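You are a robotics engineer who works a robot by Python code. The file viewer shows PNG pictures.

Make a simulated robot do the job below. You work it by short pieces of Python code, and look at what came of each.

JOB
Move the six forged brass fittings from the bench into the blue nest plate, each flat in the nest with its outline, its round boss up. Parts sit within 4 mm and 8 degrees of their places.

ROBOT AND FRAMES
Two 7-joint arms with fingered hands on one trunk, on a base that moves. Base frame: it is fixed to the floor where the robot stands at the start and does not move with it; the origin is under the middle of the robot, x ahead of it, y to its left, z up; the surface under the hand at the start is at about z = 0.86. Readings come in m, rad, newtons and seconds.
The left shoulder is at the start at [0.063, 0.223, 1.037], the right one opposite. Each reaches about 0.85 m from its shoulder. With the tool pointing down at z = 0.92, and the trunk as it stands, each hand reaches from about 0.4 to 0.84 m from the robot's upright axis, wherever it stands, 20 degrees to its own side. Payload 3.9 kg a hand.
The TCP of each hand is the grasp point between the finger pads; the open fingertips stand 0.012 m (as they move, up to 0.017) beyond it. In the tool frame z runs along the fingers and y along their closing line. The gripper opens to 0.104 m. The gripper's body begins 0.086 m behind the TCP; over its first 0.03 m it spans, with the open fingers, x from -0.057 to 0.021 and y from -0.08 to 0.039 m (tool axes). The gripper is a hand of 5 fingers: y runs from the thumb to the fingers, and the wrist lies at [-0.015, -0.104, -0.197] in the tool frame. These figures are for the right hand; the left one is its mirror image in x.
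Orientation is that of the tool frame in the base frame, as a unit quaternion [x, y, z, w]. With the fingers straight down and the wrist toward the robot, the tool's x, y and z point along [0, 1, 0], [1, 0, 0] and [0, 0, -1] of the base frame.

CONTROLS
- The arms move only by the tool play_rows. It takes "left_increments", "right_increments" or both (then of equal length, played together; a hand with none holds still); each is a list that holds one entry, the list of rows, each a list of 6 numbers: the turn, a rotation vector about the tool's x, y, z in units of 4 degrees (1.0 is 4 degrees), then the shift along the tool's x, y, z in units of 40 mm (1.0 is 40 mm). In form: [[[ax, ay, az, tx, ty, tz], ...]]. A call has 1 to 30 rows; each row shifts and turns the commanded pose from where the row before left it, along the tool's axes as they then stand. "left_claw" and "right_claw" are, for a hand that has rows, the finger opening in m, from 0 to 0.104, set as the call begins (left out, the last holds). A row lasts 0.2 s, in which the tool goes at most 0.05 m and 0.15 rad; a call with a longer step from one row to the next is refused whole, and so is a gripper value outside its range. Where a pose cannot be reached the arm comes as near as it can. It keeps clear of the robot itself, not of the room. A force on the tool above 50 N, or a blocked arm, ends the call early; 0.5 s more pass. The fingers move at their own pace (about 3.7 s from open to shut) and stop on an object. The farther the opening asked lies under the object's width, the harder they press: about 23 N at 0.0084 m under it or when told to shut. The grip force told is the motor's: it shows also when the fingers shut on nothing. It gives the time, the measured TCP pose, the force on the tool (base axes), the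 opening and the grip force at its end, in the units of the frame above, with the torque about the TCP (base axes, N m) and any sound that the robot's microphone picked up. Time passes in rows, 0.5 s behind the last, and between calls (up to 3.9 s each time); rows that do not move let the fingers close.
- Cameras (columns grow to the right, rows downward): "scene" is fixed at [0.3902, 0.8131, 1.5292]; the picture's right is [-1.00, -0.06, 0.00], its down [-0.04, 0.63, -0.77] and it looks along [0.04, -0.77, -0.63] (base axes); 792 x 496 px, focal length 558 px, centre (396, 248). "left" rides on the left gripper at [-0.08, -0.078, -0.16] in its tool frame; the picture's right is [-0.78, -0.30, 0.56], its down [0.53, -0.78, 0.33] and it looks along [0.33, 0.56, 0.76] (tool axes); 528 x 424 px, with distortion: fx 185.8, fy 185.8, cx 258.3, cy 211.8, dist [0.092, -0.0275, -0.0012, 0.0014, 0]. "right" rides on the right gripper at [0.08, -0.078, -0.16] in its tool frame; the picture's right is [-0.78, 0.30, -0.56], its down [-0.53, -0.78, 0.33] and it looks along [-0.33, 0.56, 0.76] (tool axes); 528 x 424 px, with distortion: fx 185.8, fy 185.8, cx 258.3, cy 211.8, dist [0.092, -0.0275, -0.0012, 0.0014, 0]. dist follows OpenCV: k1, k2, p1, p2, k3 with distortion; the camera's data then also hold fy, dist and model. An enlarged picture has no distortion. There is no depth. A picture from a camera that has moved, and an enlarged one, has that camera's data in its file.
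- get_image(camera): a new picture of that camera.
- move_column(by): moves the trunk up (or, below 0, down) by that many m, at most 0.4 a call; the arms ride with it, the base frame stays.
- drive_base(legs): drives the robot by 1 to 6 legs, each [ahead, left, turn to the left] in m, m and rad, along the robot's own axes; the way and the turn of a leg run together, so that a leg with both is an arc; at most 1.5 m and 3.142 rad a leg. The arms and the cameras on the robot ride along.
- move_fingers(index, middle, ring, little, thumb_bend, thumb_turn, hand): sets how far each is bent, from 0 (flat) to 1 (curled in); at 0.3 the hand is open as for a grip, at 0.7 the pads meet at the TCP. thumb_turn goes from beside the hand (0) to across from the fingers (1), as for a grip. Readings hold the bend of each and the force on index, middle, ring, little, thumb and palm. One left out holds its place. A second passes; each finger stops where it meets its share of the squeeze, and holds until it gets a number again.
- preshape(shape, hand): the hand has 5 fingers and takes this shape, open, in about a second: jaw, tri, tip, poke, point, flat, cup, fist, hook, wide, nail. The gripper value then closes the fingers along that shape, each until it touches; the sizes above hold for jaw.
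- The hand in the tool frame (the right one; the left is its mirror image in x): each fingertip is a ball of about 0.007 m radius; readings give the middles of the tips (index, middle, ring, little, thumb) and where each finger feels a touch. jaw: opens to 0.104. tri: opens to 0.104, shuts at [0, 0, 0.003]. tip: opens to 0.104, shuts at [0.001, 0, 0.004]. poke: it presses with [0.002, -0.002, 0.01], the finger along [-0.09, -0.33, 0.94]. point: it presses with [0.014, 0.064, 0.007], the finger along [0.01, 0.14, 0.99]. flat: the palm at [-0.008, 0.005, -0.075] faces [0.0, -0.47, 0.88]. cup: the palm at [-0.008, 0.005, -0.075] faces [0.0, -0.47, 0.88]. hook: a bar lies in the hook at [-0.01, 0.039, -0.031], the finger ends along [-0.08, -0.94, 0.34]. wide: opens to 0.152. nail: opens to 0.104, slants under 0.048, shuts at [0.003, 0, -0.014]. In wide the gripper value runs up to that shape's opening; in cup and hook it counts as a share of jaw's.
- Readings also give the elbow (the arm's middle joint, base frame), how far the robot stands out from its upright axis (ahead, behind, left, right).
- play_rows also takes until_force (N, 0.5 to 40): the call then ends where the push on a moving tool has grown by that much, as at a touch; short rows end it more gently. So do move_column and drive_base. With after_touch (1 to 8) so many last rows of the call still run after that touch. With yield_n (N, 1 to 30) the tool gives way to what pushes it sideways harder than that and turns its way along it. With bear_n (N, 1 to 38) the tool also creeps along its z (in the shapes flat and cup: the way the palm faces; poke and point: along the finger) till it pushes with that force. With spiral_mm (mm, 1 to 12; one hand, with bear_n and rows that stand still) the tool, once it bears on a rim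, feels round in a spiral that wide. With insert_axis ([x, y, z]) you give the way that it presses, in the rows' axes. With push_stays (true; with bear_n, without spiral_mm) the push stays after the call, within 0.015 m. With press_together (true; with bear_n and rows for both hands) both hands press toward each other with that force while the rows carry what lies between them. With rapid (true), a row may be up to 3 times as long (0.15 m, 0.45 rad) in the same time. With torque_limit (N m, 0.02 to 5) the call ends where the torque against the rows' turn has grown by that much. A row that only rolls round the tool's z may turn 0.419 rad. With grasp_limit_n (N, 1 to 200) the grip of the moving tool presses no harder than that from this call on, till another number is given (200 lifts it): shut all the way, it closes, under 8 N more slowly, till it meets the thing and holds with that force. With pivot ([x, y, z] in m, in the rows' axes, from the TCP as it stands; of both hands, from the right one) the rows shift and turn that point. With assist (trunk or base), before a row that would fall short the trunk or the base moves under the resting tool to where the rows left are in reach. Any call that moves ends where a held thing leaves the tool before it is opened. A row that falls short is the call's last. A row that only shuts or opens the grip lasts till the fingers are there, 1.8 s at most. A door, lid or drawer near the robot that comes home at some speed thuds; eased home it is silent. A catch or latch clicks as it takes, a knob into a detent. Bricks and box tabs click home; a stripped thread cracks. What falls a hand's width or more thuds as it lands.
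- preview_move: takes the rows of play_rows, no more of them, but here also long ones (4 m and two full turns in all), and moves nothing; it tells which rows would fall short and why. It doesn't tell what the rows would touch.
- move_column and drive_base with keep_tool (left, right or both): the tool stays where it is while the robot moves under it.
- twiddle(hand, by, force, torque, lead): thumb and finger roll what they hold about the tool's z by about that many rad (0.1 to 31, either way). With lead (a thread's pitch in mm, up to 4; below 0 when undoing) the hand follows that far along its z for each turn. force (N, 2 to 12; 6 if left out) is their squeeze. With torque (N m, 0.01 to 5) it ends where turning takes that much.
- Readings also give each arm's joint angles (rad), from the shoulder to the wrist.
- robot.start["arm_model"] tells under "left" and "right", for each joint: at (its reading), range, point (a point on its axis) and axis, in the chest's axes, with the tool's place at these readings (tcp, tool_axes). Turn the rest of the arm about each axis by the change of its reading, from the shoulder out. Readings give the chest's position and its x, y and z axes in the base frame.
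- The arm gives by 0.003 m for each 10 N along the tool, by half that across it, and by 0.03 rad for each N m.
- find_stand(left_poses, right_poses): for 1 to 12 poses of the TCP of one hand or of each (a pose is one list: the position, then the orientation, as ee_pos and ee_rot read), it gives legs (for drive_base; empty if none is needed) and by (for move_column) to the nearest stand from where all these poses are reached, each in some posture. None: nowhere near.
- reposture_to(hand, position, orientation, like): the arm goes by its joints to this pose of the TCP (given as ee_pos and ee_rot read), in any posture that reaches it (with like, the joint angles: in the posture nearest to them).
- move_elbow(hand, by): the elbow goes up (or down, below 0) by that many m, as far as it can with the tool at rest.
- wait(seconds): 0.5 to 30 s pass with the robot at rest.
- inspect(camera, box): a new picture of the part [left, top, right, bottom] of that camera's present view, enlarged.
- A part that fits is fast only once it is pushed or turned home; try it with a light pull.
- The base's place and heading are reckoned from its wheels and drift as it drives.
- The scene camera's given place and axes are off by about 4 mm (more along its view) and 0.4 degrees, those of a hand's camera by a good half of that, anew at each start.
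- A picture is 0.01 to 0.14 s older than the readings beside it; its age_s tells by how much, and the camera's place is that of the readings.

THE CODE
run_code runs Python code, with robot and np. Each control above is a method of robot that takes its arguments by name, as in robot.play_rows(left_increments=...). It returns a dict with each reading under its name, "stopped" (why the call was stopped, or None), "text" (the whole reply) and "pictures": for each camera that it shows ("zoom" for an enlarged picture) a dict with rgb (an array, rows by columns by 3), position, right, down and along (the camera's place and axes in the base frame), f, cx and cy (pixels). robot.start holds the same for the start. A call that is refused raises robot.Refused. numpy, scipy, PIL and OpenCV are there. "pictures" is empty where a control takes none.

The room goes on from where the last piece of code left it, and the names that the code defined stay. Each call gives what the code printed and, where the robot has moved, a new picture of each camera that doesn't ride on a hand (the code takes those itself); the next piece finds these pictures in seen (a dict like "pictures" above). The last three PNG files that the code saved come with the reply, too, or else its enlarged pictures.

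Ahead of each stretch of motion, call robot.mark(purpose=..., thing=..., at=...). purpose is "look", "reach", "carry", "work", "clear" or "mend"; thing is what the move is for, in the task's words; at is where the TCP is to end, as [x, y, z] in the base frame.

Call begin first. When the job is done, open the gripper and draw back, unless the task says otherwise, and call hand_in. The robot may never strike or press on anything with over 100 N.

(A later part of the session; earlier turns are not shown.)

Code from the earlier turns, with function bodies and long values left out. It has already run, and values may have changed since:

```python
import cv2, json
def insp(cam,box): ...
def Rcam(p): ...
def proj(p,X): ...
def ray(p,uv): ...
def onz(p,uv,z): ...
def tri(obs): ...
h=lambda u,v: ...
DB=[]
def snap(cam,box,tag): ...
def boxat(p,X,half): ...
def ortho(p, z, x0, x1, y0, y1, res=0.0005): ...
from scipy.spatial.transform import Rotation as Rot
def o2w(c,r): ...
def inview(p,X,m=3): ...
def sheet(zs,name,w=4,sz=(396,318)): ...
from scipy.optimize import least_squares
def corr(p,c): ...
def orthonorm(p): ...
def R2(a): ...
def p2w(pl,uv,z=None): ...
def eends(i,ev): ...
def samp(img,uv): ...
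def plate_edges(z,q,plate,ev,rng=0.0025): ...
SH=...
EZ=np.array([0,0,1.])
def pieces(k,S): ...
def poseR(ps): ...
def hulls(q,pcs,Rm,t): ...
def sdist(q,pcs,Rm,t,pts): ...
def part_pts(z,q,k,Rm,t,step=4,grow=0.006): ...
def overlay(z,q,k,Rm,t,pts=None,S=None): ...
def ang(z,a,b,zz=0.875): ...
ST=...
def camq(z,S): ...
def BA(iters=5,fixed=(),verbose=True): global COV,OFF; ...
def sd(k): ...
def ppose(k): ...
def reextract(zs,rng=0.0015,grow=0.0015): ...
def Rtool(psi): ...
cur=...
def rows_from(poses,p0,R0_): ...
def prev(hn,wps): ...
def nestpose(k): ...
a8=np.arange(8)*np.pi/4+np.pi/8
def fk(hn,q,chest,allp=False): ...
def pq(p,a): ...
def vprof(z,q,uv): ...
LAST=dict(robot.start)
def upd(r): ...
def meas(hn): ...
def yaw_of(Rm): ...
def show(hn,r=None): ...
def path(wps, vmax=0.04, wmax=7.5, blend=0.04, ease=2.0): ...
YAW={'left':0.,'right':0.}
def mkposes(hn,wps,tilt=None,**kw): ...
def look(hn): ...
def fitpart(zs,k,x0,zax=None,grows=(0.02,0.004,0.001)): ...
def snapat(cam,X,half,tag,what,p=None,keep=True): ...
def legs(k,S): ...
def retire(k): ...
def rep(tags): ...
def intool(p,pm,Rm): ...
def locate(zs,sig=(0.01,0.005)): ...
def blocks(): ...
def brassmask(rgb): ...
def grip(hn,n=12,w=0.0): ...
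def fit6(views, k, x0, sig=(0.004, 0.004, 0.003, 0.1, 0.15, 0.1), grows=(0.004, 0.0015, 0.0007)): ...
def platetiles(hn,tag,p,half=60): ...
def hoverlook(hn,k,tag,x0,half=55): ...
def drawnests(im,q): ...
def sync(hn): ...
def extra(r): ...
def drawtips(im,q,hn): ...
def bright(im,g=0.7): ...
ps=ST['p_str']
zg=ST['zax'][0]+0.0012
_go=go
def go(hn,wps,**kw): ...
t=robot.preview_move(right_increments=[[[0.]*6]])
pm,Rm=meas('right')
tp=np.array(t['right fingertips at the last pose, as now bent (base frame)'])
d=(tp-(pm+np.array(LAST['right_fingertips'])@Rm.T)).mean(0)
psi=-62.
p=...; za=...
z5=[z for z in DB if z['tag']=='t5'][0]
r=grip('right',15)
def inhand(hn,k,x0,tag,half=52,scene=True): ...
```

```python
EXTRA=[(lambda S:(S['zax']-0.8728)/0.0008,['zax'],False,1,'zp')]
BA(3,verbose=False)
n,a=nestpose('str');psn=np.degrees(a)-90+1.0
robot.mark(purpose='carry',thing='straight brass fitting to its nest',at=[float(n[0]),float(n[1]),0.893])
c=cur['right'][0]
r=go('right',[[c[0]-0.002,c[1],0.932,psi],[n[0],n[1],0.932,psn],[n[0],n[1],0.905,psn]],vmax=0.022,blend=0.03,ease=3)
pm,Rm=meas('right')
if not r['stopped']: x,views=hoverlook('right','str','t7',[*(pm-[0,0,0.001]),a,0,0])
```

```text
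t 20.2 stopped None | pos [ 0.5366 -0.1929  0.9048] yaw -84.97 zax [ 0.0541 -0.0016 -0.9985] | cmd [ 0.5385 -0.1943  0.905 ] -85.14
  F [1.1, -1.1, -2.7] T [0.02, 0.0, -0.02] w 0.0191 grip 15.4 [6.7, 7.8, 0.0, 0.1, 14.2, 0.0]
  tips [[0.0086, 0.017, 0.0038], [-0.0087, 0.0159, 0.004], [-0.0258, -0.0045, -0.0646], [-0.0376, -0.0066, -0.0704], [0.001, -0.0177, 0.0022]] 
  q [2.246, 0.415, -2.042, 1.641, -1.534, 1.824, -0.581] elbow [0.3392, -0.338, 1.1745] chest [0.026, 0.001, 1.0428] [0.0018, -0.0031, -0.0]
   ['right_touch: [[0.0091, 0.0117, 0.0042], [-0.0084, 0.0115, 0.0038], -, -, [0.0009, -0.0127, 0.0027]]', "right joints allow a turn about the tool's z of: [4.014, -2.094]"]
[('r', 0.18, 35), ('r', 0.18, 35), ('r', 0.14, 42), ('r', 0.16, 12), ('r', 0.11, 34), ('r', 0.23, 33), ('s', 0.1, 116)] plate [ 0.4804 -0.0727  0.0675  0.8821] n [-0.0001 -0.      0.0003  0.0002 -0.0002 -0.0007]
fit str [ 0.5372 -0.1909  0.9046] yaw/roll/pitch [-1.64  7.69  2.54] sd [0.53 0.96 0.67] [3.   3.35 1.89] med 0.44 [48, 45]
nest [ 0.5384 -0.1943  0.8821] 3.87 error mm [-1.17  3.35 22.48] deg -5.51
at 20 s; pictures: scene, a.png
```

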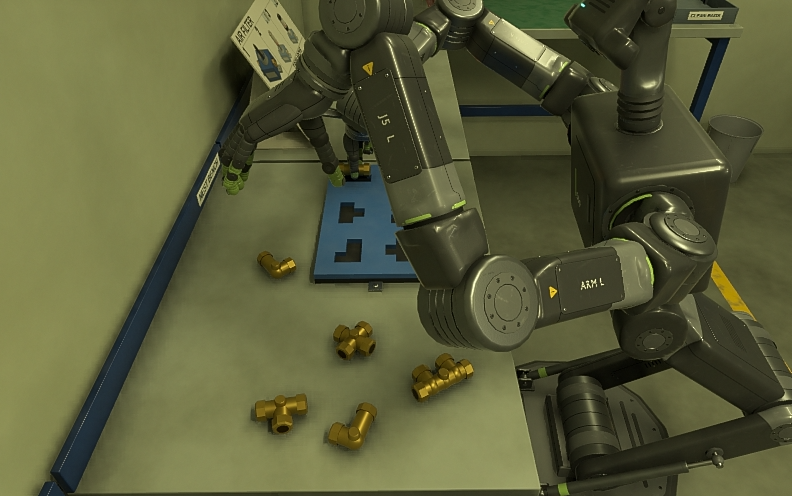

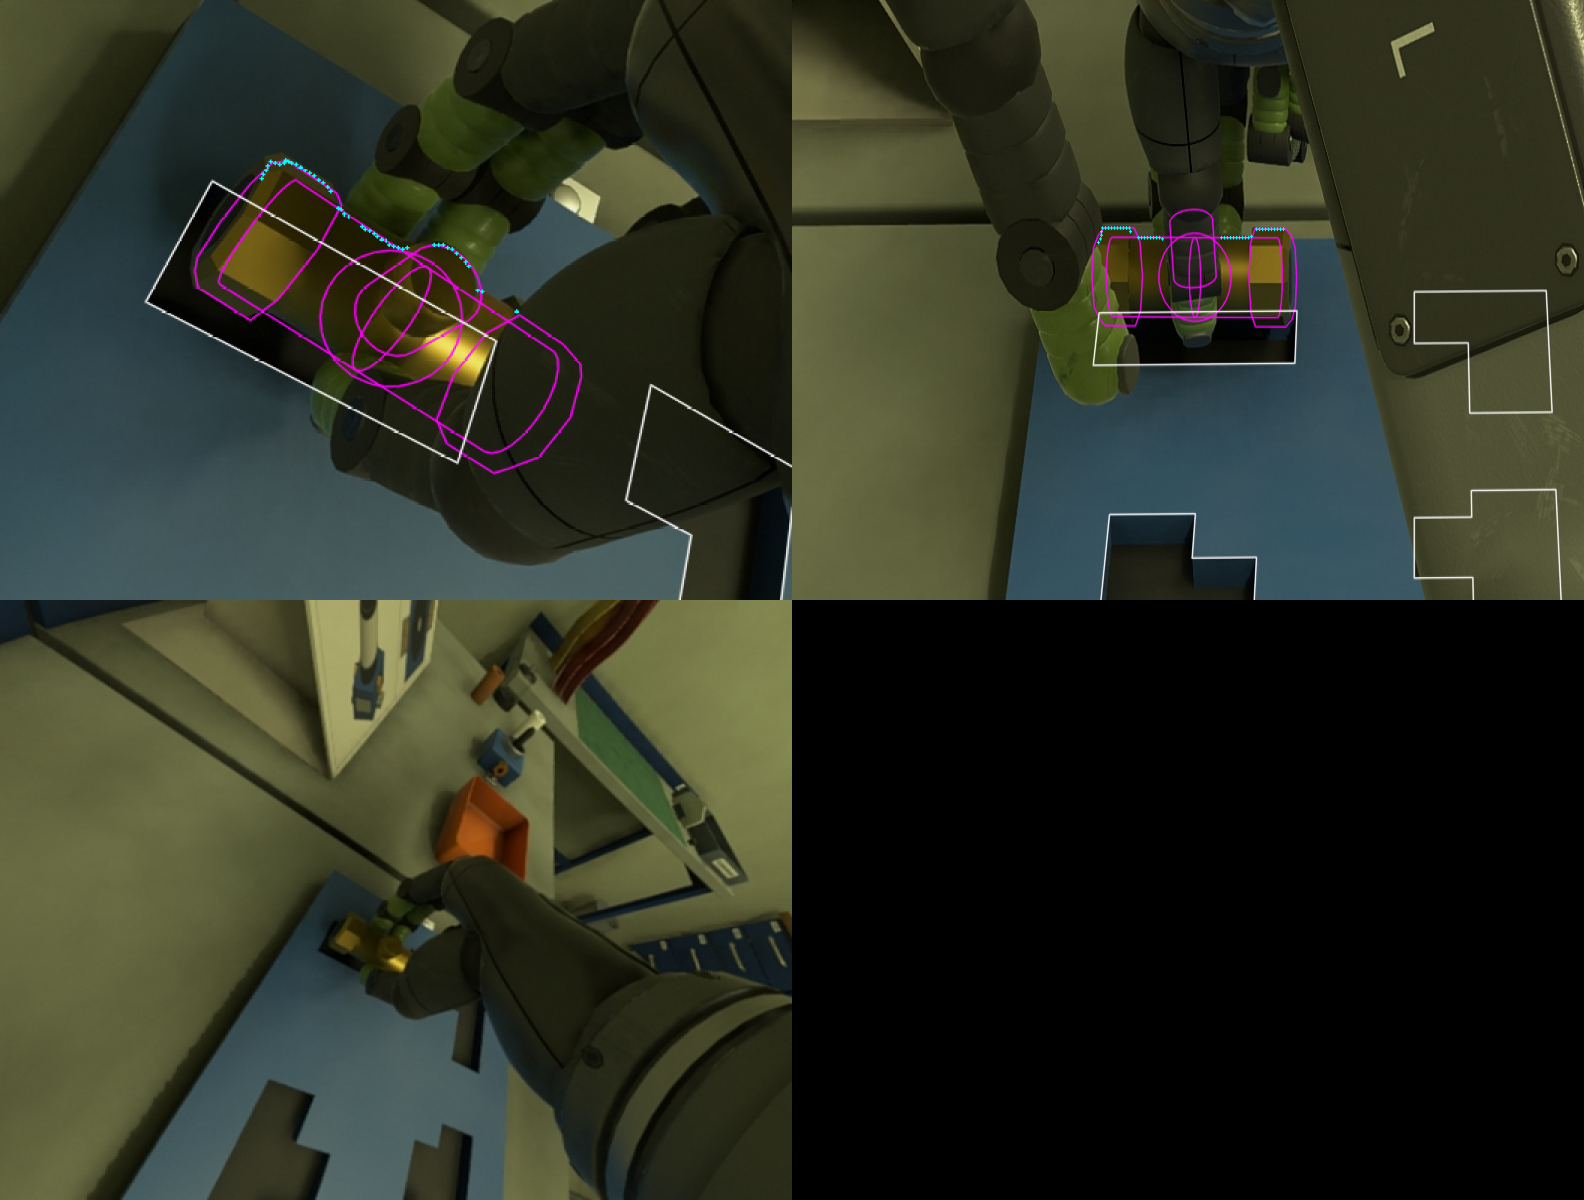

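```python
from scipy.spatial import ConvexHull
RB=0.0076
def model_edges(k,cp):
    # cp: camera place in the part frame -> points, tangents
    S=SH;P=[];T=[]
    def seg(a,b,st=0.0009):
        Ln=np.linalg.norm(b-a);m=max(1,int(Ln/st))
        for t in (np.arange(m)+.5)/m:
            if 0.0006<t*Ln<Ln-0.0006: P.append(a+(b-a)*t);T.append((b-a)/Ln)
    def circ(c,u,v,r,m=48):
        for a in np.arange(m)*2*np.pi/m: P.append(c+r*(np.cos(a)*u+np.sin(a)*v));T.append(-np.sin(a)*u+np.cos(a)*v)
    def cylsil(o,d,r,t0,t1):
        w=cp-o;w=w-(w@d)*d;D=np.linalg.norm(w);w/=D;s=np.cross(d,w);c=r/D
        for sg in(1,-1): e=r*(c*w+sg*np.sqrt(1-c*c)*s);seg(o+e+d*t0,o+e+d*t1)
    cs=set()
    for o,d,Ln in legs(k,S):
        cs.add(o);o=np.array([*o,0.]);d=np.array([*d,0.]);s=np.cross(EZ,d)
        ring=lambda r,t:o+d*t+r*(np.cos(a8)[:,None]*s+np.sin(a8)[:,None]*EZ)
        A,B,C=ring(S['Rn'],Ln-S['ln']),ring(S['Rn'],Ln-S['ch']),ring(S['Rn']-S['ch'],Ln)
        for i in range(8):
            seg(A[i],B[i])
            for Rg in(A,B,C): seg(Rg[i],Rg[(i+1)%8])
        cylsil(o,d,S['r'],0,Ln-S['ln']);circ(o+d*(Ln+0.0002),s,EZ,RB,36)
    for o in cs:
        o=np.array([*o,0.]);w=cp-o;w/=np.linalg.norm(w);u=np.cross(w,EZ);u/=np.linalg.norm(u);circ(o,u,np.cross(w,u),S['rs'],80)
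    cylsil(np.zeros(3),EZ,S['rb'],0.009,S['hb']-0.0007);circ(EZ*(S['hb']-0.0003),np.array([1.,0,0]),np.array([0,1.,0]),S['rb']-0.0003)
    P=np.array(P);T=np.array(T);vis=np.ones(len(P),bool);D=cp-P;D/=np.linalg.norm(D,axis=1,keepdims=True)
    for pc_ in pieces(k,S):
        E=ConvexHull(pc_).equations;a=P@E[:,:3].T+E[:,3]+0.00015;b=D@E[:,:3].T
        with np.errstate(divide='ignore',invalid='ignore'): t=-a/b
        lo=np.where(b<0,t,-1e9).max(1);hi=np.where(b>0,t,1e9).min(1);vis&=~(np.maximum(lo,0)<hi)
    return P[vis],T[vis]
def match_edges(z,q,k,x,rng):
    Rm=poseR(x);P,T=model_edges(k,(q['position']-x[:3])@Rm)
    if 'lg' not in z: z['sm']=cv2.GaussianBlur(z['rgb'].astype(np.float32),(0,0),0.8);z['lg']=np.log(z['sm']+14)
    uv=proj(q,P@Rm.T+x[:3]);tg=proj(q,(P+T*1e-4)@Rm.T+x[:3])-uv;tg/=np.linalg.norm(tg,axis=1,keepdims=True);nr=np.stack([-tg[:,1],tg[:,0]],-1)
    sc=q['f']/((x[:3]-q['position'])@q['along']);R_=max(rng*sc,1.8);ds=np.arange(-np.ceil(R_+3),np.ceil(R_+3)+.1,0.5)
    U=uv[:,None]+ds[None,:,None]*nr[:,None]
    def rm(img): return sum(cv2.remap(img,(U[...,0]+o*tg[:,None,0]-.5).astype(np.float32),(U[...,1]+o*tg[:,None,1]-.5).astype(np.float32),cv2.INTER_LINEAR,borderMode=cv2.BORDER_REPLICATE) for o in(-2,0,2))/3
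    G=np.linalg.norm(np.gradient(rm(z['lg']),0.5,axis=1),axis=2);C=rm(z['sm'])
    br=(C[...,0]>1.07*C[...,1])&(C[...,0]>1.5*C[...,2])&(C[...,0]>14);H,W=z['rgb'].shape[:2];out=[]
    for i in range(len(P)):
        if not(5<uv[i,0]<W-5 and 5<uv[i,1]<H-5): continue
        g=G[i];js=[j for j in range(5,len(ds)-5) if abs(ds[j])<=R_ and g[j]>=g[j-1] and g[j]>g[j+1] and g[j]>0.045 and(br[i,j-5] or br[i,j+5])]
        if not js: continue
        j=max(js,key=lambda j:min(g[j],0.15)*np.exp(-(ds[j]/R_)**2*1.5));d=ds[j]+0.25*(g[j-1]-g[j+1])/(g[j-1]-2*g[j]+g[j+1])
        out.append(np.r_[P[i],uv[i]+d*nr[i],nr[i]])
    return np.array(out).reshape(-1,7)
def fit6(views,k,x0,sig=(0.004,0.004,0.003,0.1,0.15,0.1),rngs=(0.003,0.002,0.0015,0.001,0.001,0.0006,0.0005,0.0005),quiet=False):
    x0=np.array(x0,float);x=x0.copy();sc=np.array([.001]*3+[.03]*3)
    for rg in rngs:
        M=[match_edges(z,q,k,x,rg) for z,q in views]
        def f(d):
            y=x+d*sc;Rm=poseR(y)
            return np.concatenate([((proj(q,m[:,:3]@Rm.T+y[:3])-m[:,3:5])*m[:,5:]).sum(1) for (z,q),m in zip(views,M)]+[3*(y-x0)/np.array(sig)])
        s=least_squares(f,np.zeros(6),loss='cauchy',f_scale=max(0.7,rg*1000),jac=lambda d:np.array([(f(d+e*1e-2)-f(d-e*1e-2))/2e-2 for e in np.eye(6)]).T);x=x+s.x*sc
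    sdv=3*np.sqrt(np.diag(np.linalg.inv(s.jac.T@s.jac)))*sc
    if not quiet: print('fit',k,x[:3],'yaw/roll/pitch',np.degrees(x[3:]).round(2),'sd',(sdv[:3]*1000).round(2),np.degrees(sdv[3:]).round(2),'med',np.median(np.abs(s.fun)).round(2),[len(m) for m in M],'inl',(np.abs(s.fun)<0.8).sum())
    fit6.score=np.exp(-(s.fun/0.8)**2).sum()
    return x,[m[:,3:5] for m in M]
def overlay(z,q,k,Rm,t,pts=None,up=2):
    im=cv2.resize(bright(z['rgb'],0.65),None,fx=up,fy=up,interpolation=cv2.INTER_CUBIC);P,T=model_edges(k,(q['position']-t)@Rm)
    A=proj(q,(P-T*0.0004)@Rm.T+t)*up;B=proj(q,(P+T*0.0004)@Rm.T+t)*up
    for a,b in zip(A,B): cv2.line(im,tuple(int(v) for v in (a-.5)*8),tuple(int(v) for v in (b-.5)*8),(255,0,255),1,cv2.LINE_AA,3)
    if pts is not None:
        for p in pts*up: cv2.circle(im,(int(p[0]),int(p[1])),1,(0,255,255),-1)
    return im
def upq(q,up=2): q=dict(q);q['f']*=up;q['cx']*=up;q['cy']*=up;return q
def viewsheet(views,k,x,P,name='a.png'):
    ims=[]
    for (z,q),pts in zip(views,P):
        im=drawnests(overlay(z,q,k,poseR(x),x[:3],pts),upq(q));c=proj(upq(q),x[:3]).astype(int)
        l=int(np.clip(c[0]-440,0,im.shape[1]-880));t=int(np.clip(c[1]-350,0,im.shape[0]-700));ims.append(im[t:t+700,l:l+880])
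    sheet(ims,name,w=2,sz=(880,700))
for dy in(0,-0.05,0.05): x,P=fit6(views,'str',[*(pm-[0,0,0.0015]),a+dy,0,0])
viewsheet(views,'str',x,P)
```

```text
fit str [ 0.5385 -0.1931  0.9036] yaw/roll/pitch [ 2.98  2.29 -0.42] sd [0.18 0.37 0.3 ] [0.52 1.15 0.58] med 0.49 [185, 184] inl 262
fit str [ 0.5385 -0.1931  0.9036] yaw/roll/pitch [ 2.95  2.3  -0.4 ] sd [0.18 0.37 0.3 ] [0.53 1.16 0.59] med 0.49 [187, 183] inl 261
fit str [ 0.5385 -0.1931  0.9036] yaw/roll/pitch [ 2.97  2.33 -0.43] sd [0.18 0.36 0.3 ] [0.52 1.12 0.59] med 0.49 [186, 182] inl 263
at 20 s; pictures: a.png
```

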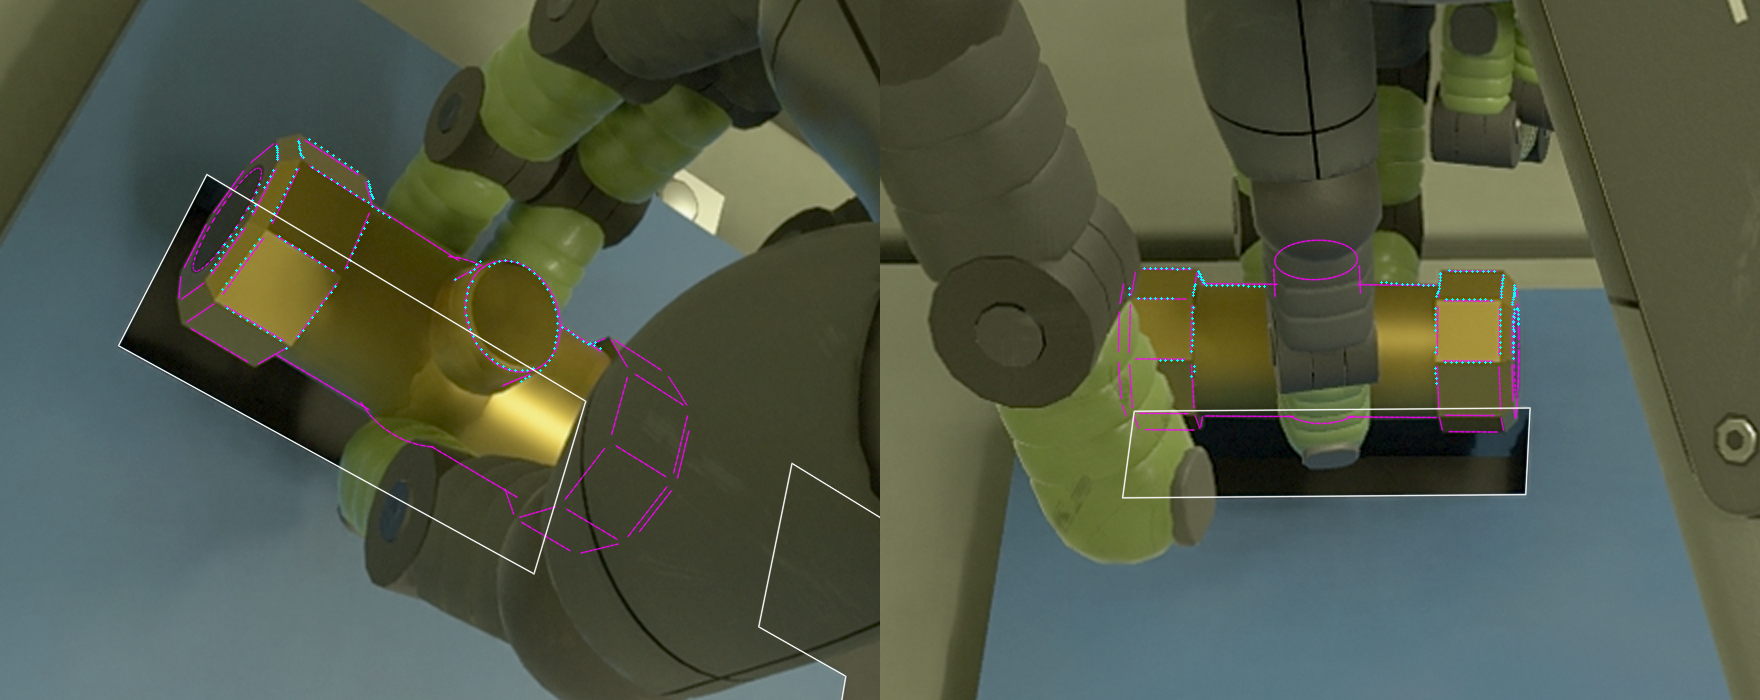

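```python
def lower(hn,k,x,zend,force=3.5,yawoff=0,tilt=None):
    n,a=nestpose(k);da=a+yawoff-x[3];pm,Rm=meas(hn);c=cur[hn][0]
    tgt=n[:2]+R2(da)@(pm[:2]-x[:2]);xy=c[:2]+tgt-pm[:2];ps=YAW[hn]+np.degrees(da)
    print('shift',(xy-c[:2])*1000,np.degrees(da))
    return go(hn,[[*xy,c[2]-0.004,ps],[*xy,zend,ps]],vmax=0.003,wmax=1.5,blend=0.002,ease=1,opts={'until_force':force},tilt=tilt)
r=lower('right','str',x,0.8925)
def hoverlook(hn,k,tag,x0,half=55,tiles=True,yawoff=0,**kw):
    p=look(hn);zs=platetiles(hn,tag,p);za=snapat(hn,x0[:3],half,tag,k,p);zb=snapat('scene',x0[:3],41,tag,k);zs+=[za,zb]
    reextract(zs,0.004);BA(2,verbose=False,fixed=('sh',));reextract(zs,0.0015);BA(2,verbose=False,fixed=('sh',))
    print([(name[0][0],float(np.median(np.abs(f(ST))).round(2)),len(f(ST))) for f,ks,rob,w,name in blocks() if rob and name[1]==tag],'plate',ST['plate'],'n',ST['n_%s_%s'%(hn,tag)])
    views=[(za,camq(za,ST)),(zb,camq(zb,ST))];x,P=fit6(views,k,x0,**kw);viewsheet(views,k,x,P)
    n,a=nestpose(k);print('nest',n,np.degrees(a).round(2),'error mm',((x[:3]-n)*1000).round(2),'deg',np.degrees(x[3]-a-yawoff).round(2))
    pm,Rm=meas(hn);print('part in tool',(x[:3]-pm)@Rm)
    return x,views
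pm,Rm=meas('right');n,a=nestpose('str')
x,views=hoverlook('right','str','t8',[n[0],n[1],pm[2]-0.0012,a,0,0])
```

```text
shift [-0.0975 -1.1964] 0.8954498482888376
t 22.1 stopped stopped in row 6 (right hand): the force on the tool changed by as much as was asked; the commanded pose now lies on the row's line, as far along as the tool got | pos [ 0.5363 -0.196   0.8943] yaw -84.27 zax [ 0.0521 -0.0014 -0.9986] | cmd [ 0.5363 -0.196   0.8943] -84.27
  F [-0.7, 0.1, -1.6] T [-0.05, 0.03, 0.01] w 0.0194 grip 14.8 [6.6, 8.5, 0.1, 0.0, 14.5, 0.0]
  tips [[0.0086, 0.017, 0.0038], [-0.0087, 0.0159, 0.004], [-0.0258, -0.0045, -0.0646], [-0.0376, -0.0066, -0.0704], [0.001, -0.0177, 0.0022]] 
  q [2.229, 0.419, -2.049, 1.648, -1.552, 1.808, -0.578] elbow [0.3385, -0.3408, 1.17] chest [0.026, 0.001, 1.0427] [0.0018, -0.0031, -0.0]
   ['right_touch: [[0.0089, 0.012, 0.004], [-0.0093, 0.0118, 0.0039], -, -, [0.0012, -0.0127, 0.0023]]', "right joints allow a turn about the tool's z of: [4.014, -2.094]", "stopped in row 6 (right hand): the force on the tool changed by as much as was asked; the commanded pose now lies on the row's line, as far along as the tool got"]
[('r', 0.08, 30), ('r', 0.13, 43), ('r', 0.1, 39), ('r', 0.18, 21), ('r', 0.12, 30), ('r', 0.13, 21), ('s', 0.1, 136)] plate [ 0.4805 -0.0728  0.0675  0.8821] n [-0.0002  0.0002  0.0002  0.0004  0.0003  0.0002]
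fit str [ 0.5393 -0.1948  0.8931] yaw/roll/pitch [3.3  2.75 0.34] sd [0.17 0.31 0.31] [0.58 1.   0.59] med 0.51 [167, 189] inl 266
nest [ 0.5385 -0.1944  0.8821] 3.87 error mm [ 0.81 -0.36 11.  ] deg -0.57
part in tool [ 0.003  -0.0009  0.0013]
at 22 s; pictures: scene, a.png
```

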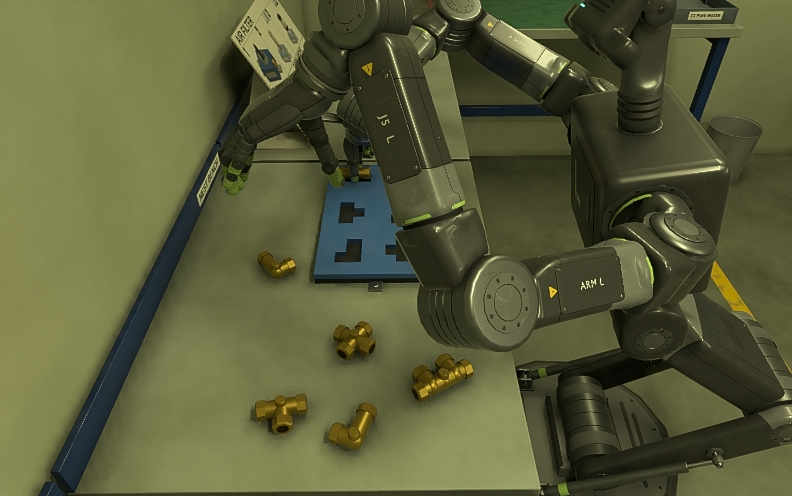

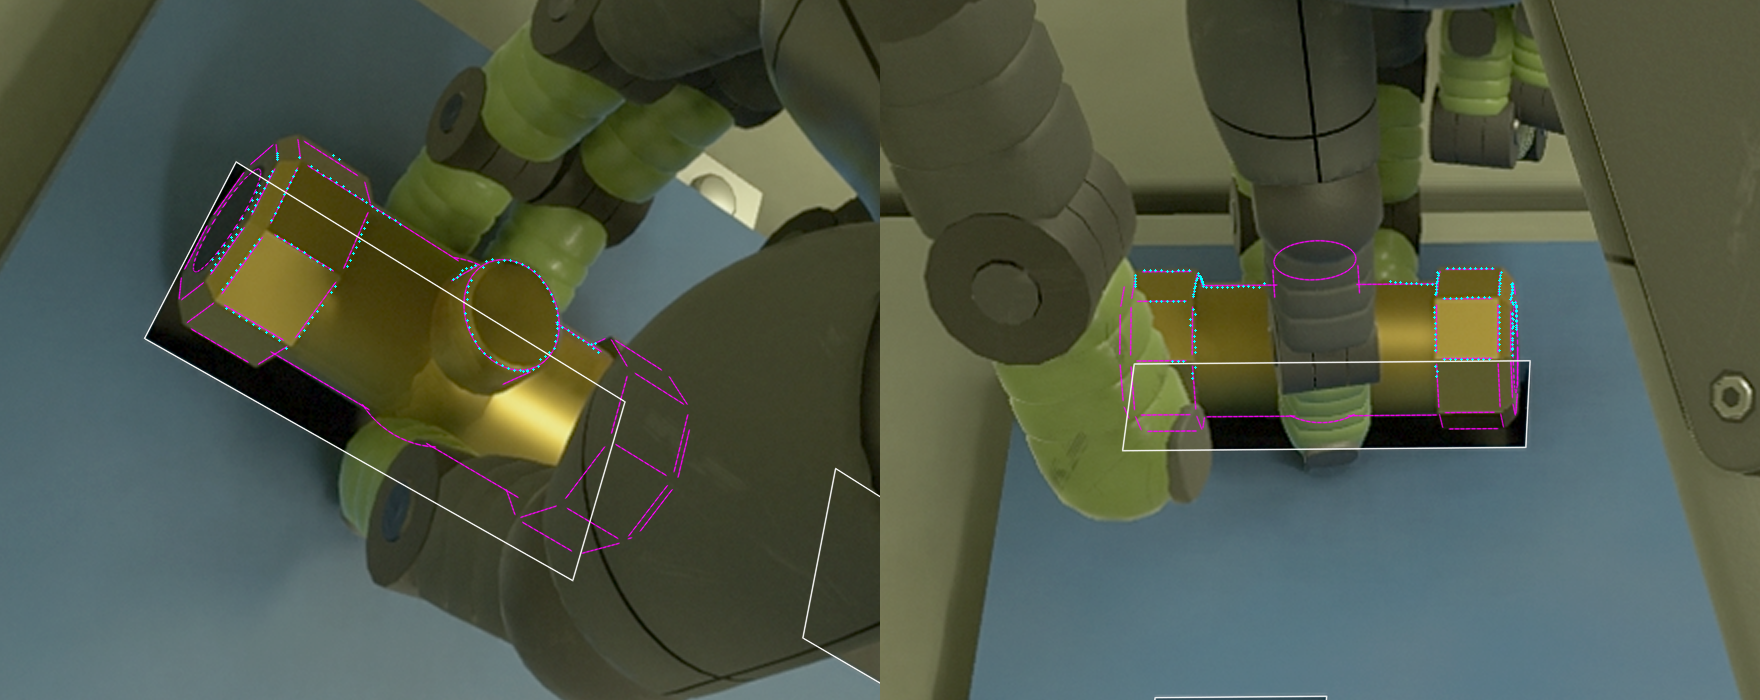

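```python
def cmdsync(hn):
    t=robot.preview_move(**{hn+'_increments':[[[0.]*6]]});pm,Rm=cur[hn]
    tp=np.array(t[hn+' fingertips at the last pose, as now bent (base frame)']);d=(tp-(pm+np.array(LAST[hn+'_fingertips'])@Rm.T)).mean(0)
    cur[hn]=(pm+d,Rm);print('cmd offset',d)
cmdsync('right')
robot.mark(purpose='clear',thing='straight brass fitting',at=[float(v) for v in cur['right'][0]+[0,0,0.05]])
def release(hn,w):
    r=upd(robot.play_rows(**{hn+'_increments':[[[0.]*6]],hn+'_claw':w}));show(hn);extra(r);return r
r=release('right',0.034)
x,views=hoverlook('right','str','t9',[n[0],n[1],n[2]+0.003,a,0,0])
```

```text
cmd offset [ 0.0019  0.0002 -0.0002]
t 24.3 stopped None | pos [ 0.538  -0.1955  0.8939] yaw -84.39 zax [ 0.0541 -0.0013 -0.9985] | cmd [ 0.5382 -0.1958  0.8941] -84.27
  F [0.8, 0.4, 0.6] T [-0.01, 0.0, 0.02] w 0.0327 grip 0.1 [0.0, 0.3, 0.0, 0.1, 0.0, 0.1]
  tips [[0.0089, 0.0241, 0.0037], [-0.0085, 0.025, 0.0038], [-0.0249, -0.0069, -0.0551], [-0.0373, -0.0084, -0.0614], [0.0005, -0.0248, 0.0033]] 
  q [2.227, 0.419, -2.049, 1.642, -1.553, 1.806, -0.581] elbow [0.3385, -0.3408, 1.17] chest [0.0257, 0.0011, 1.0428] [0.0018, -0.0031, -0.0]
   ["right joints allow a turn about the tool's z of: [4.014, -2.094]"]
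[('r', 0.1, 30), ('r', 0.13, 24), ('r', 0.09, 37), ('r', 1.15, 6), ('r', 0.11, 25), ('r', 0.16, 31), ('s', 0.09, 156)] plate [ 0.4807 -0.0729  0.0675  0.8821] n [-0.0001  0.0003  0.0004  0.001  -0.0002  0.0003]
fit str [ 0.5397 -0.1941  0.8851] yaw/roll/pitch [ 4.96 -0.34 -1.32] sd [0.15 0.38 0.32] [0.51 1.02 0.53] med 0.43 [173, 176] inl 255
nest [ 0.5387 -0.1944  0.8821] 3.87 error mm [1.04 0.32 2.99] deg 1.09
part in tool [ 0.0014 -0.0013  0.0089]
at 24 s; pictures: scene, a.png
```

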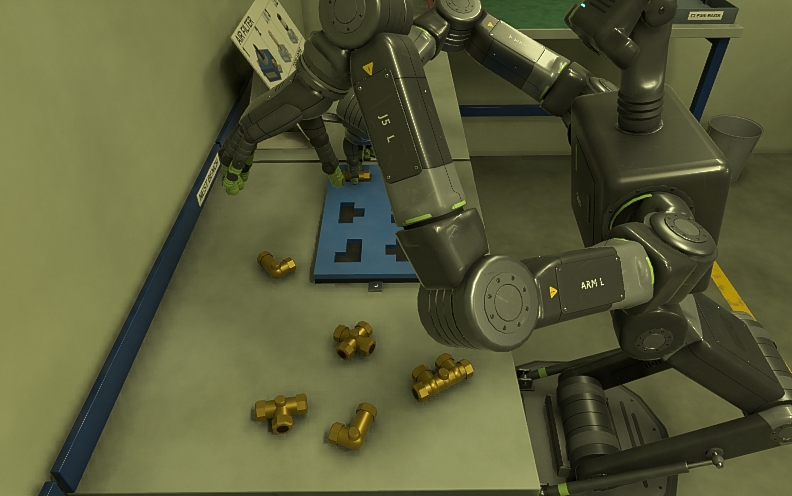

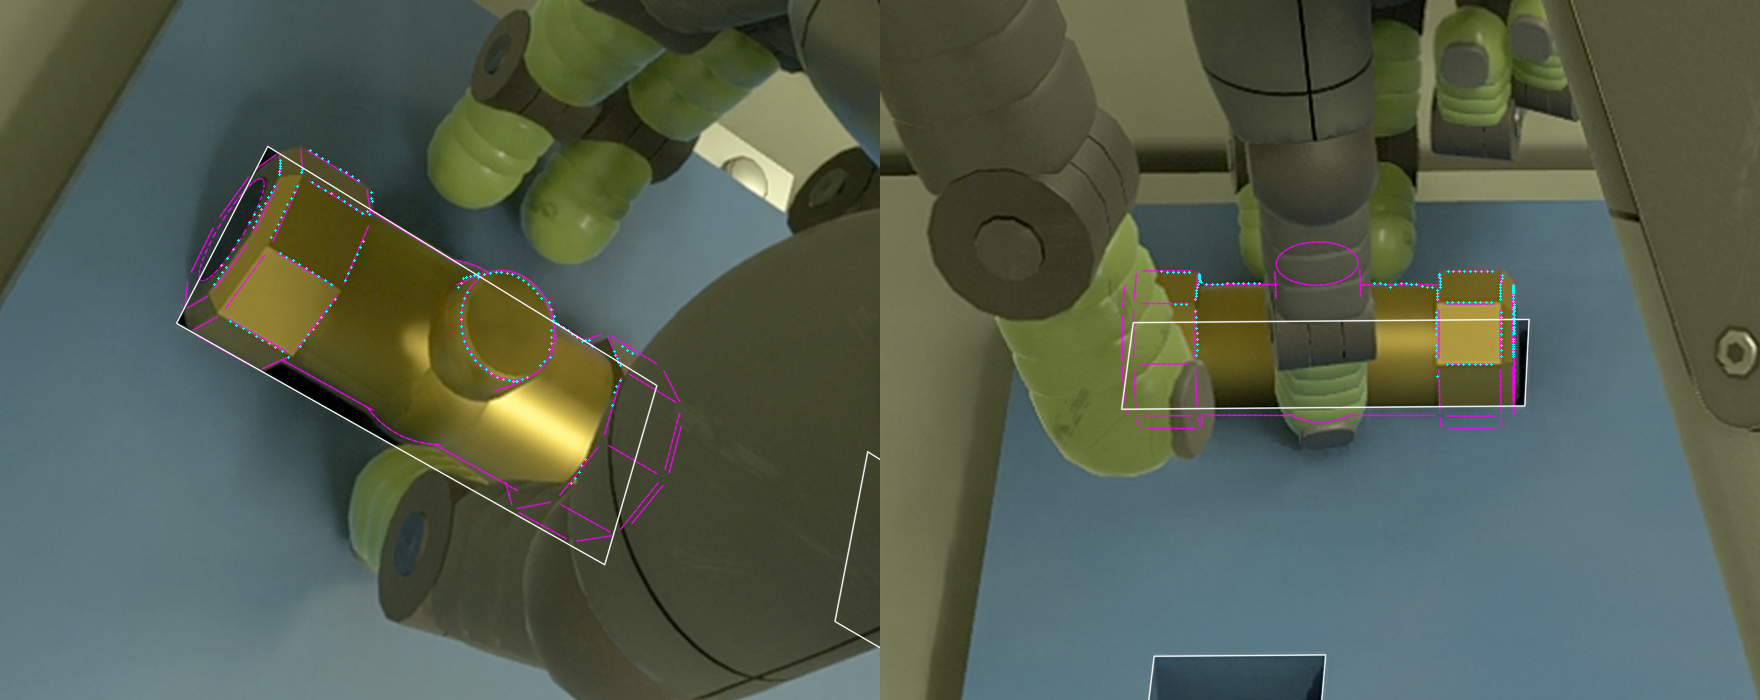

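```python
def recheck(ks):
    for k in ks:
        zz=snapat('scene',ppose(k)[1],41,'tx',k,keep=False)
        try: print(k,ST['p_'+k],fitpart([zz],k,ST['p_'+k],grows=(0.006,0.003,0.001)))
        except Exception as e: print(k,'not seen')
recheck(['elbA'])
def gpt(p,a,off): return np.array(p[:2])+R2(a)@np.array(off)
pa=ST['p_elbA'];OFFA=[0.0245,0];gp=gpt(pa,pa[2],OFFA);psi=np.degrees(pa[2])+90;nA,aA=nestpose('elbA');gn=gpt(nA,aA,OFFA);psn=np.degrees(aA)+90-360
c=cur['right'][0]
W1=[[c[0],c[1],0.945,YAW['right']],[*gp,0.945,psi],[*gp,0.915,psi]]
print(gp,psi,go('right',W1,tilt=[0,0,0],dry=True))
def chain(hn,W):
    pts=[];last=np.r_[cur[hn][0],YAW[hn]]
    for w in W:
        w=np.array(w,float);m=int(max(1,np.ceil(abs(w[3]-last[3])/40)))
        for i in range(m): v=last+(w-last)*(i+1)/m;pts.append((v[:3],v[3]))
        last=w
    return prev(hn,pts)['text']
print(chain('right',W1+[[*gp,0.875,psi],[*gp,0.94,psi],[*gn,0.94,psn],[*gn,0.893,psn]]))
```

```text
elbA [ 0.6408  0.0985 -0.8266] (array([ 0.6409,  0.0985, -0.8327]), np.float64(0.5013610337079513), [148])
[0.6574 0.0805] 42.63841521792152 (21, 'every row is in reach\nright fingertips at the last pose, as now bent (base frame): [[0.668, 0.104, 0.913], [0.68, 0.091, 0.913], [0.668, 0.057, 0.972], [0.675, 0.048, 0.978], [0.638, 0.064, 0.914]]')
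every row is in reach
right fingertips at the last pose, as now bent (base frame): [[0.405, -0.198, 0.888], [0.403, -0.181, 0.888], [0.433, -0.162, 0.948], [0.433, -0.15, 0.954], [0.453, -0.185, 0.89]]
at 24 s; pictures: scene, 517_zoom.png
```

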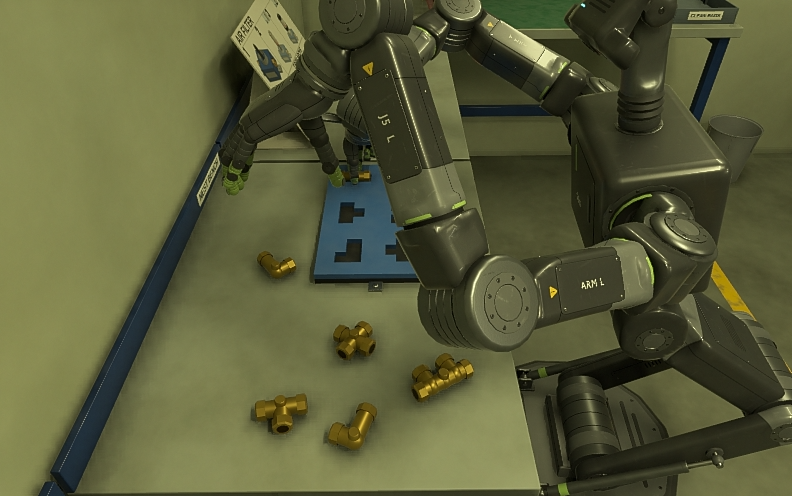

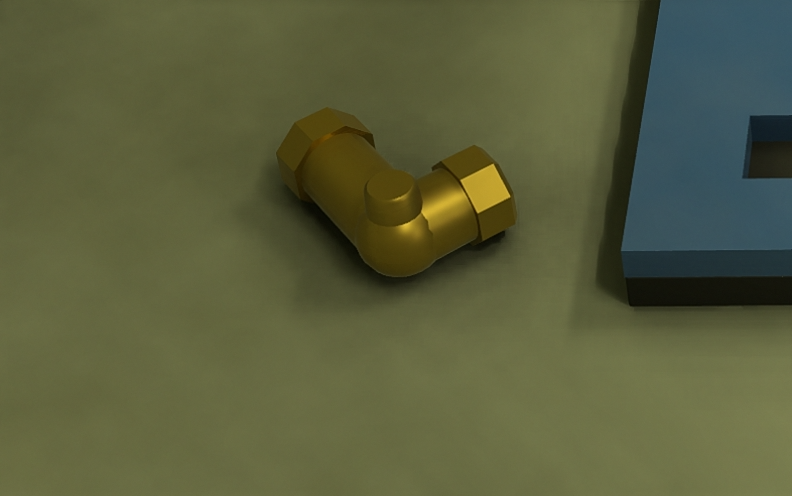

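```python
robot.mark(purpose='reach',thing='far brass elbow fitting',at=[float(gp[0]),float(gp[1]),0.8755])
r=go('right',W1,tilt=[0,0,0],claw=0.042,vmax=0.03,blend=0.025)
def prelook(hn,k,tag,half=50):
    p=look(hn);X=ppose(k)[1];za=snapat(hn,X,half,tag,k,p);zb=snapat('scene',X,41,tag,k,keep=False);zs=platetiles(hn,tag,p)
    x,m,nn=fitpart([za],k,ST['p_'+k],grows=(0.006,0.003,0.001));print('hand cam sees',x,'model',ST['p_'+k],m,nn)
    if np.linalg.norm((x-ST['p_'+k])[:2])<0.005 and nn[0]>50: za['pp']={k:None}
    zs+=[za];reextract(zs,0.004,0.004);BA(3,verbose=False,fixed=('sh',));reextract(zs,0.0015,0.0008);BA(2,verbose=False,fixed=('sh',))
    pm,Rm=meas(hn);print('part',ST['p_'+k],'in tool',(ppose(k)[1]-pm)@Rm,'n',ST['n_%s_%s'%(hn,tag)],'cc',ST['cc_'+hn])
    sheet([drawtips(overlay(z,camq(z,ST),k,*ppose(k)),upq(camq(z,ST)),hn) for z in(za,zb)],'a.png',w=2,sz=(792,600))
prelook('right','elbA','t10')
```

```text
t 29.6 stopped None | pos [0.6573 0.0807 0.9171] yaw 42.82 zax [ 0.0079  0.0031 -1.    ] | cmd [0.6574 0.0805 0.915 ] 42.64
  F [-0.6, 0.4, 1.0] T [0.01, 0.0, -0.02] w 0.0395 grip 0.1 [0.0, 0.0, 0.0, 0.0, 0.1, 0.0]
  tips [[0.0087, 0.0283, 0.0041], [-0.008, 0.0275, 0.0035], [-0.0249, -0.0069, -0.0551], [-0.0373, -0.0084, -0.0614], [-0.0004, -0.0284, 0.0032]] 
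  q [1.951, 0.084, -1.656, 0.998, -1.496, 0.97, -2.943] elbow [0.3853, -0.2305, 1.0996] chest [0.0261, 0.0003, 1.0428] [0.0018, -0.0031, -0.0]
   ["right joints allow a turn about the tool's z of: [1.396, 0.0]"]
hand cam sees [ 0.6415  0.0985 -0.8213] model [ 0.6408  0.0985 -0.8266] 0.48622780216452366 [150]
part [ 0.6411  0.0987 -0.8253] in tool [0.0244 0.     0.044 ] n [-0.0003  0.0001  0.0003 -0.0001 -0.0001 -0.0006] cc [-0.0017 -0.0015  0.0019  0.0003 -0.0027 -0.0033]
at 30 s; pictures: scene, a.png
```

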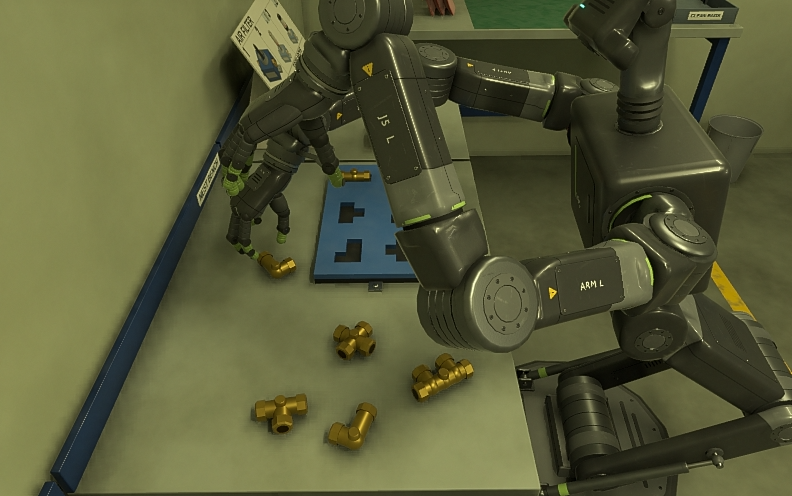

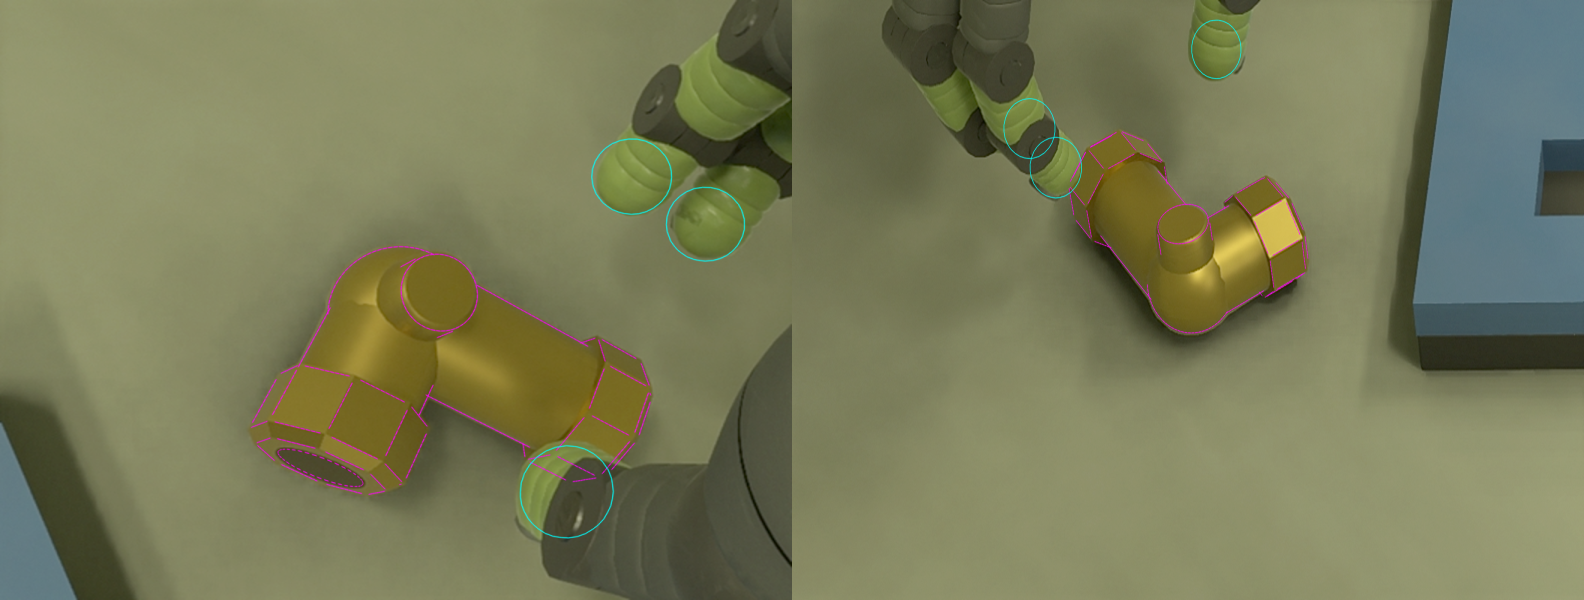

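```python
pa=ST['p_elbA'];gp=gpt(pa,pa[2],OFFA)
r=go('right',[[*gp,0.8745,psi]],vmax=0.015)
pm,Rm=meas('right')
if not r['stopped'] and pm[2]<0.8768 and np.linalg.norm(LAST['right_contact_force'])<3:
    r=grip('right',18);extra(r)
def inhand(hn,k,x0,tag,half=52):
    p=look(hn);za=snapat(hn,x0[:3],half,tag,k,p,keep=False);zb=snapat('scene',x0[:3],41,tag,k,keep=False)
    views=[(za,camq(za,ST)),(zb,camq(zb,ST))];x,P=fit6(views,k,x0)
    pm,Rm=meas(hn);print('part in tool',(x[:3]-pm)@Rm);viewsheet(views,k,x,P);return x
x=inhand('right','elbA',[*ppose('elbA')[1],pa[2],0,0],'t11')
```

```text
t 30.9 stopped None | pos [0.6581 0.082  0.8781] yaw 42.82 zax [ 0.0079  0.0031 -1.    ] | cmd [0.6577 0.0807 0.8745] 42.64
  F [0.4, -0.2, -0.6] T [0.0, 0.0, 0.0] w 0.0395 grip 0.1 [0.0, 0.0, 0.0, 0.1, 0.0, 0.0]
  tips [[0.0087, 0.0283, 0.0041], [-0.008, 0.0275, 0.0035], [-0.0249, -0.0069, -0.0551], [-0.0373, -0.0084, -0.0614], [-0.0004, -0.0284, 0.0032]] 
  q [1.894, 0.091, -1.689, 1.026, -1.543, 0.906, -2.913] elbow [0.3886, -0.236, 1.0787] chest [0.0261, 0.0003, 1.0428] [0.0018, -0.0031, -0.0]
   ["right joints allow a turn about the tool's z of: [1.396, 0.0]"]
fit elbA [0.6416 0.0985 0.874 ] yaw/roll/pitch [-47.06  -1.38  -0.42] sd [0.15 0.1  0.22] [0.18 0.42 0.39] med 0.53 [440, 224] inl 467
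part in tool [ 0.0233 -0.0009  0.004 ]
at 31 s; pictures: scene, a.png
```

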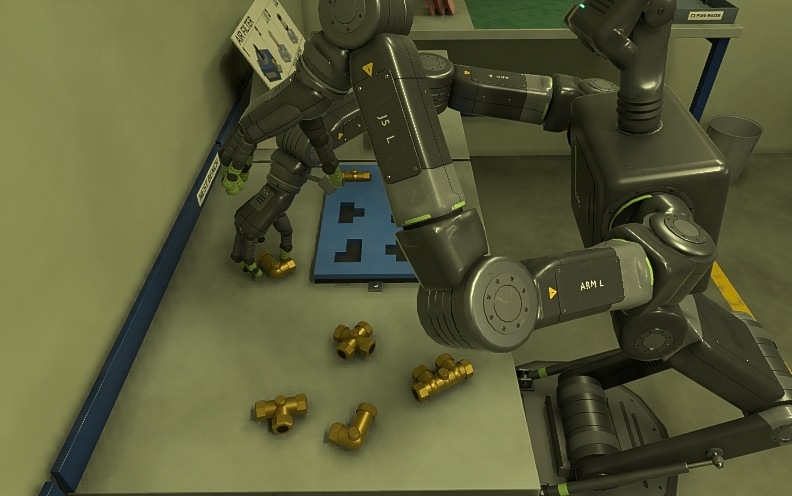

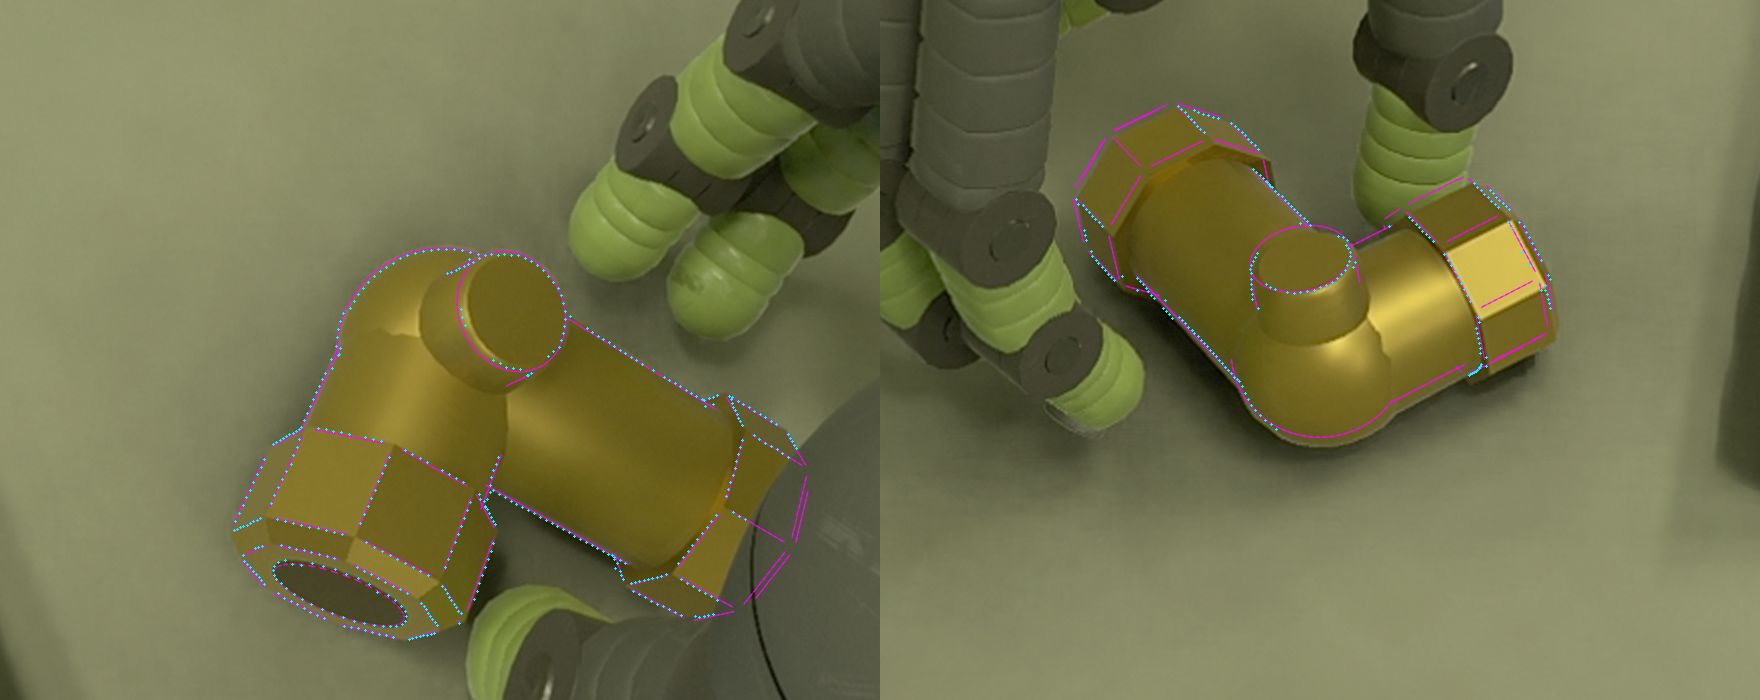

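```python
MOUNT={'left':(np.array([-0.08,-0.078,-0.16]),Rot.from_rotvec([-0.6746,-0.6725,-2.5065]).as_matrix().T),'right':(np.array([0.08,-0.078,-0.16]),Rot.from_rotvec([-0.6746,0.6729,2.5065]).as_matrix().T)}
def tcp_from_cam(hn,q):
    pm,Rc=MOUNT[hn];m=corr(dict(position=pm,right=Rc[0],down=Rc[1],along=Rc[2]),ST['cc_'+hn])
    Rt=Rcam(q).T@Rcam(m);return q['position']-Rt@m['position'],Rt
def inhand(hn,k,x0,tag,half=52):
    p=look(hn);za=snapat(hn,x0[:3],half,tag,k,p,keep=False);zb=snapat('scene',x0[:3],41,tag,k,keep=False)
    views=[(za,camq(za,ST)),(zb,camq(zb,ST))];x,P=fit6(views[:1],k,x0)
    pm,Rm=tcp_from_cam(hn,views[0][1]);print('tcp by camera',pm,'part in tool',(x[:3]-pm)@Rm,'rel yaw',np.degrees(x[3])-yaw_of(Rm));viewsheet(views,k,x,P+[None])
    return x,(x[:3]-pm)@Rm,Rm.T@poseR(x)
cmdsync('right');c=cur['right'][0]
r=go('right',[[c[0]+0.0004,c[1]-0.0008,c[2]-0.0022,psi]],claw=0.0,opts={'grasp_limit_n':18},hold=4,ease=0)
x,xt,Rrel=inhand('right','elbA',[*ppose('elbA')[1],pa[2],0,0],'t11')
```

```text
cmd offset [-0.0007  0.0003  0.0024]
t 32.3 stopped None | pos [0.6566 0.0791 0.8745] yaw 42.82 zax [ 0.0079  0.0031 -1.    ] | cmd [0.6574 0.0803 0.8747] 42.64
  F [-0.4, -0.6, -0.4] T [0.02, 0.01, 0.03] w 0.021 grip 18.1 [8.0, 7.6, 0.1, 0.0, 16.1, 0.1]
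  tips [[0.0078, 0.0186, 0.0049], [-0.0099, 0.0174, 0.0038], [-0.0243, -0.0068, -0.0589], [-0.0361, -0.0071, -0.0652], [-0.0005, -0.0173, 0.0027]] 
  q [1.888, 0.093, -1.691, 1.028, -1.545, 0.902, -2.913] elbow [0.3881, -0.2363, 1.0769] chest [0.0262, 0.0003, 1.0427] [0.0018, -0.0031, -0.0]
   ['right_touch: [[0.0087, 0.0127, 0.0038], [-0.0085, 0.0129, 0.003], -, -, [-0.0004, -0.0116, 0.0026]]', "right joints allow a turn about the tool's z of: [1.396, 0.0]"]
fit elbA [0.6404 0.0995 0.8743] yaw/roll/pitch [-48.29  -1.16  -0.62] sd [0.33 0.12 0.73] [0.36 0.44 0.62] med 0.4 [341] inl 255
tcp by camera [0.6579 0.0811 0.8732] part in tool [ 0.0254 -0.0003 -0.0011] rel yaw -91.11462185547384
at 32 s; pictures: scene, a.png
```

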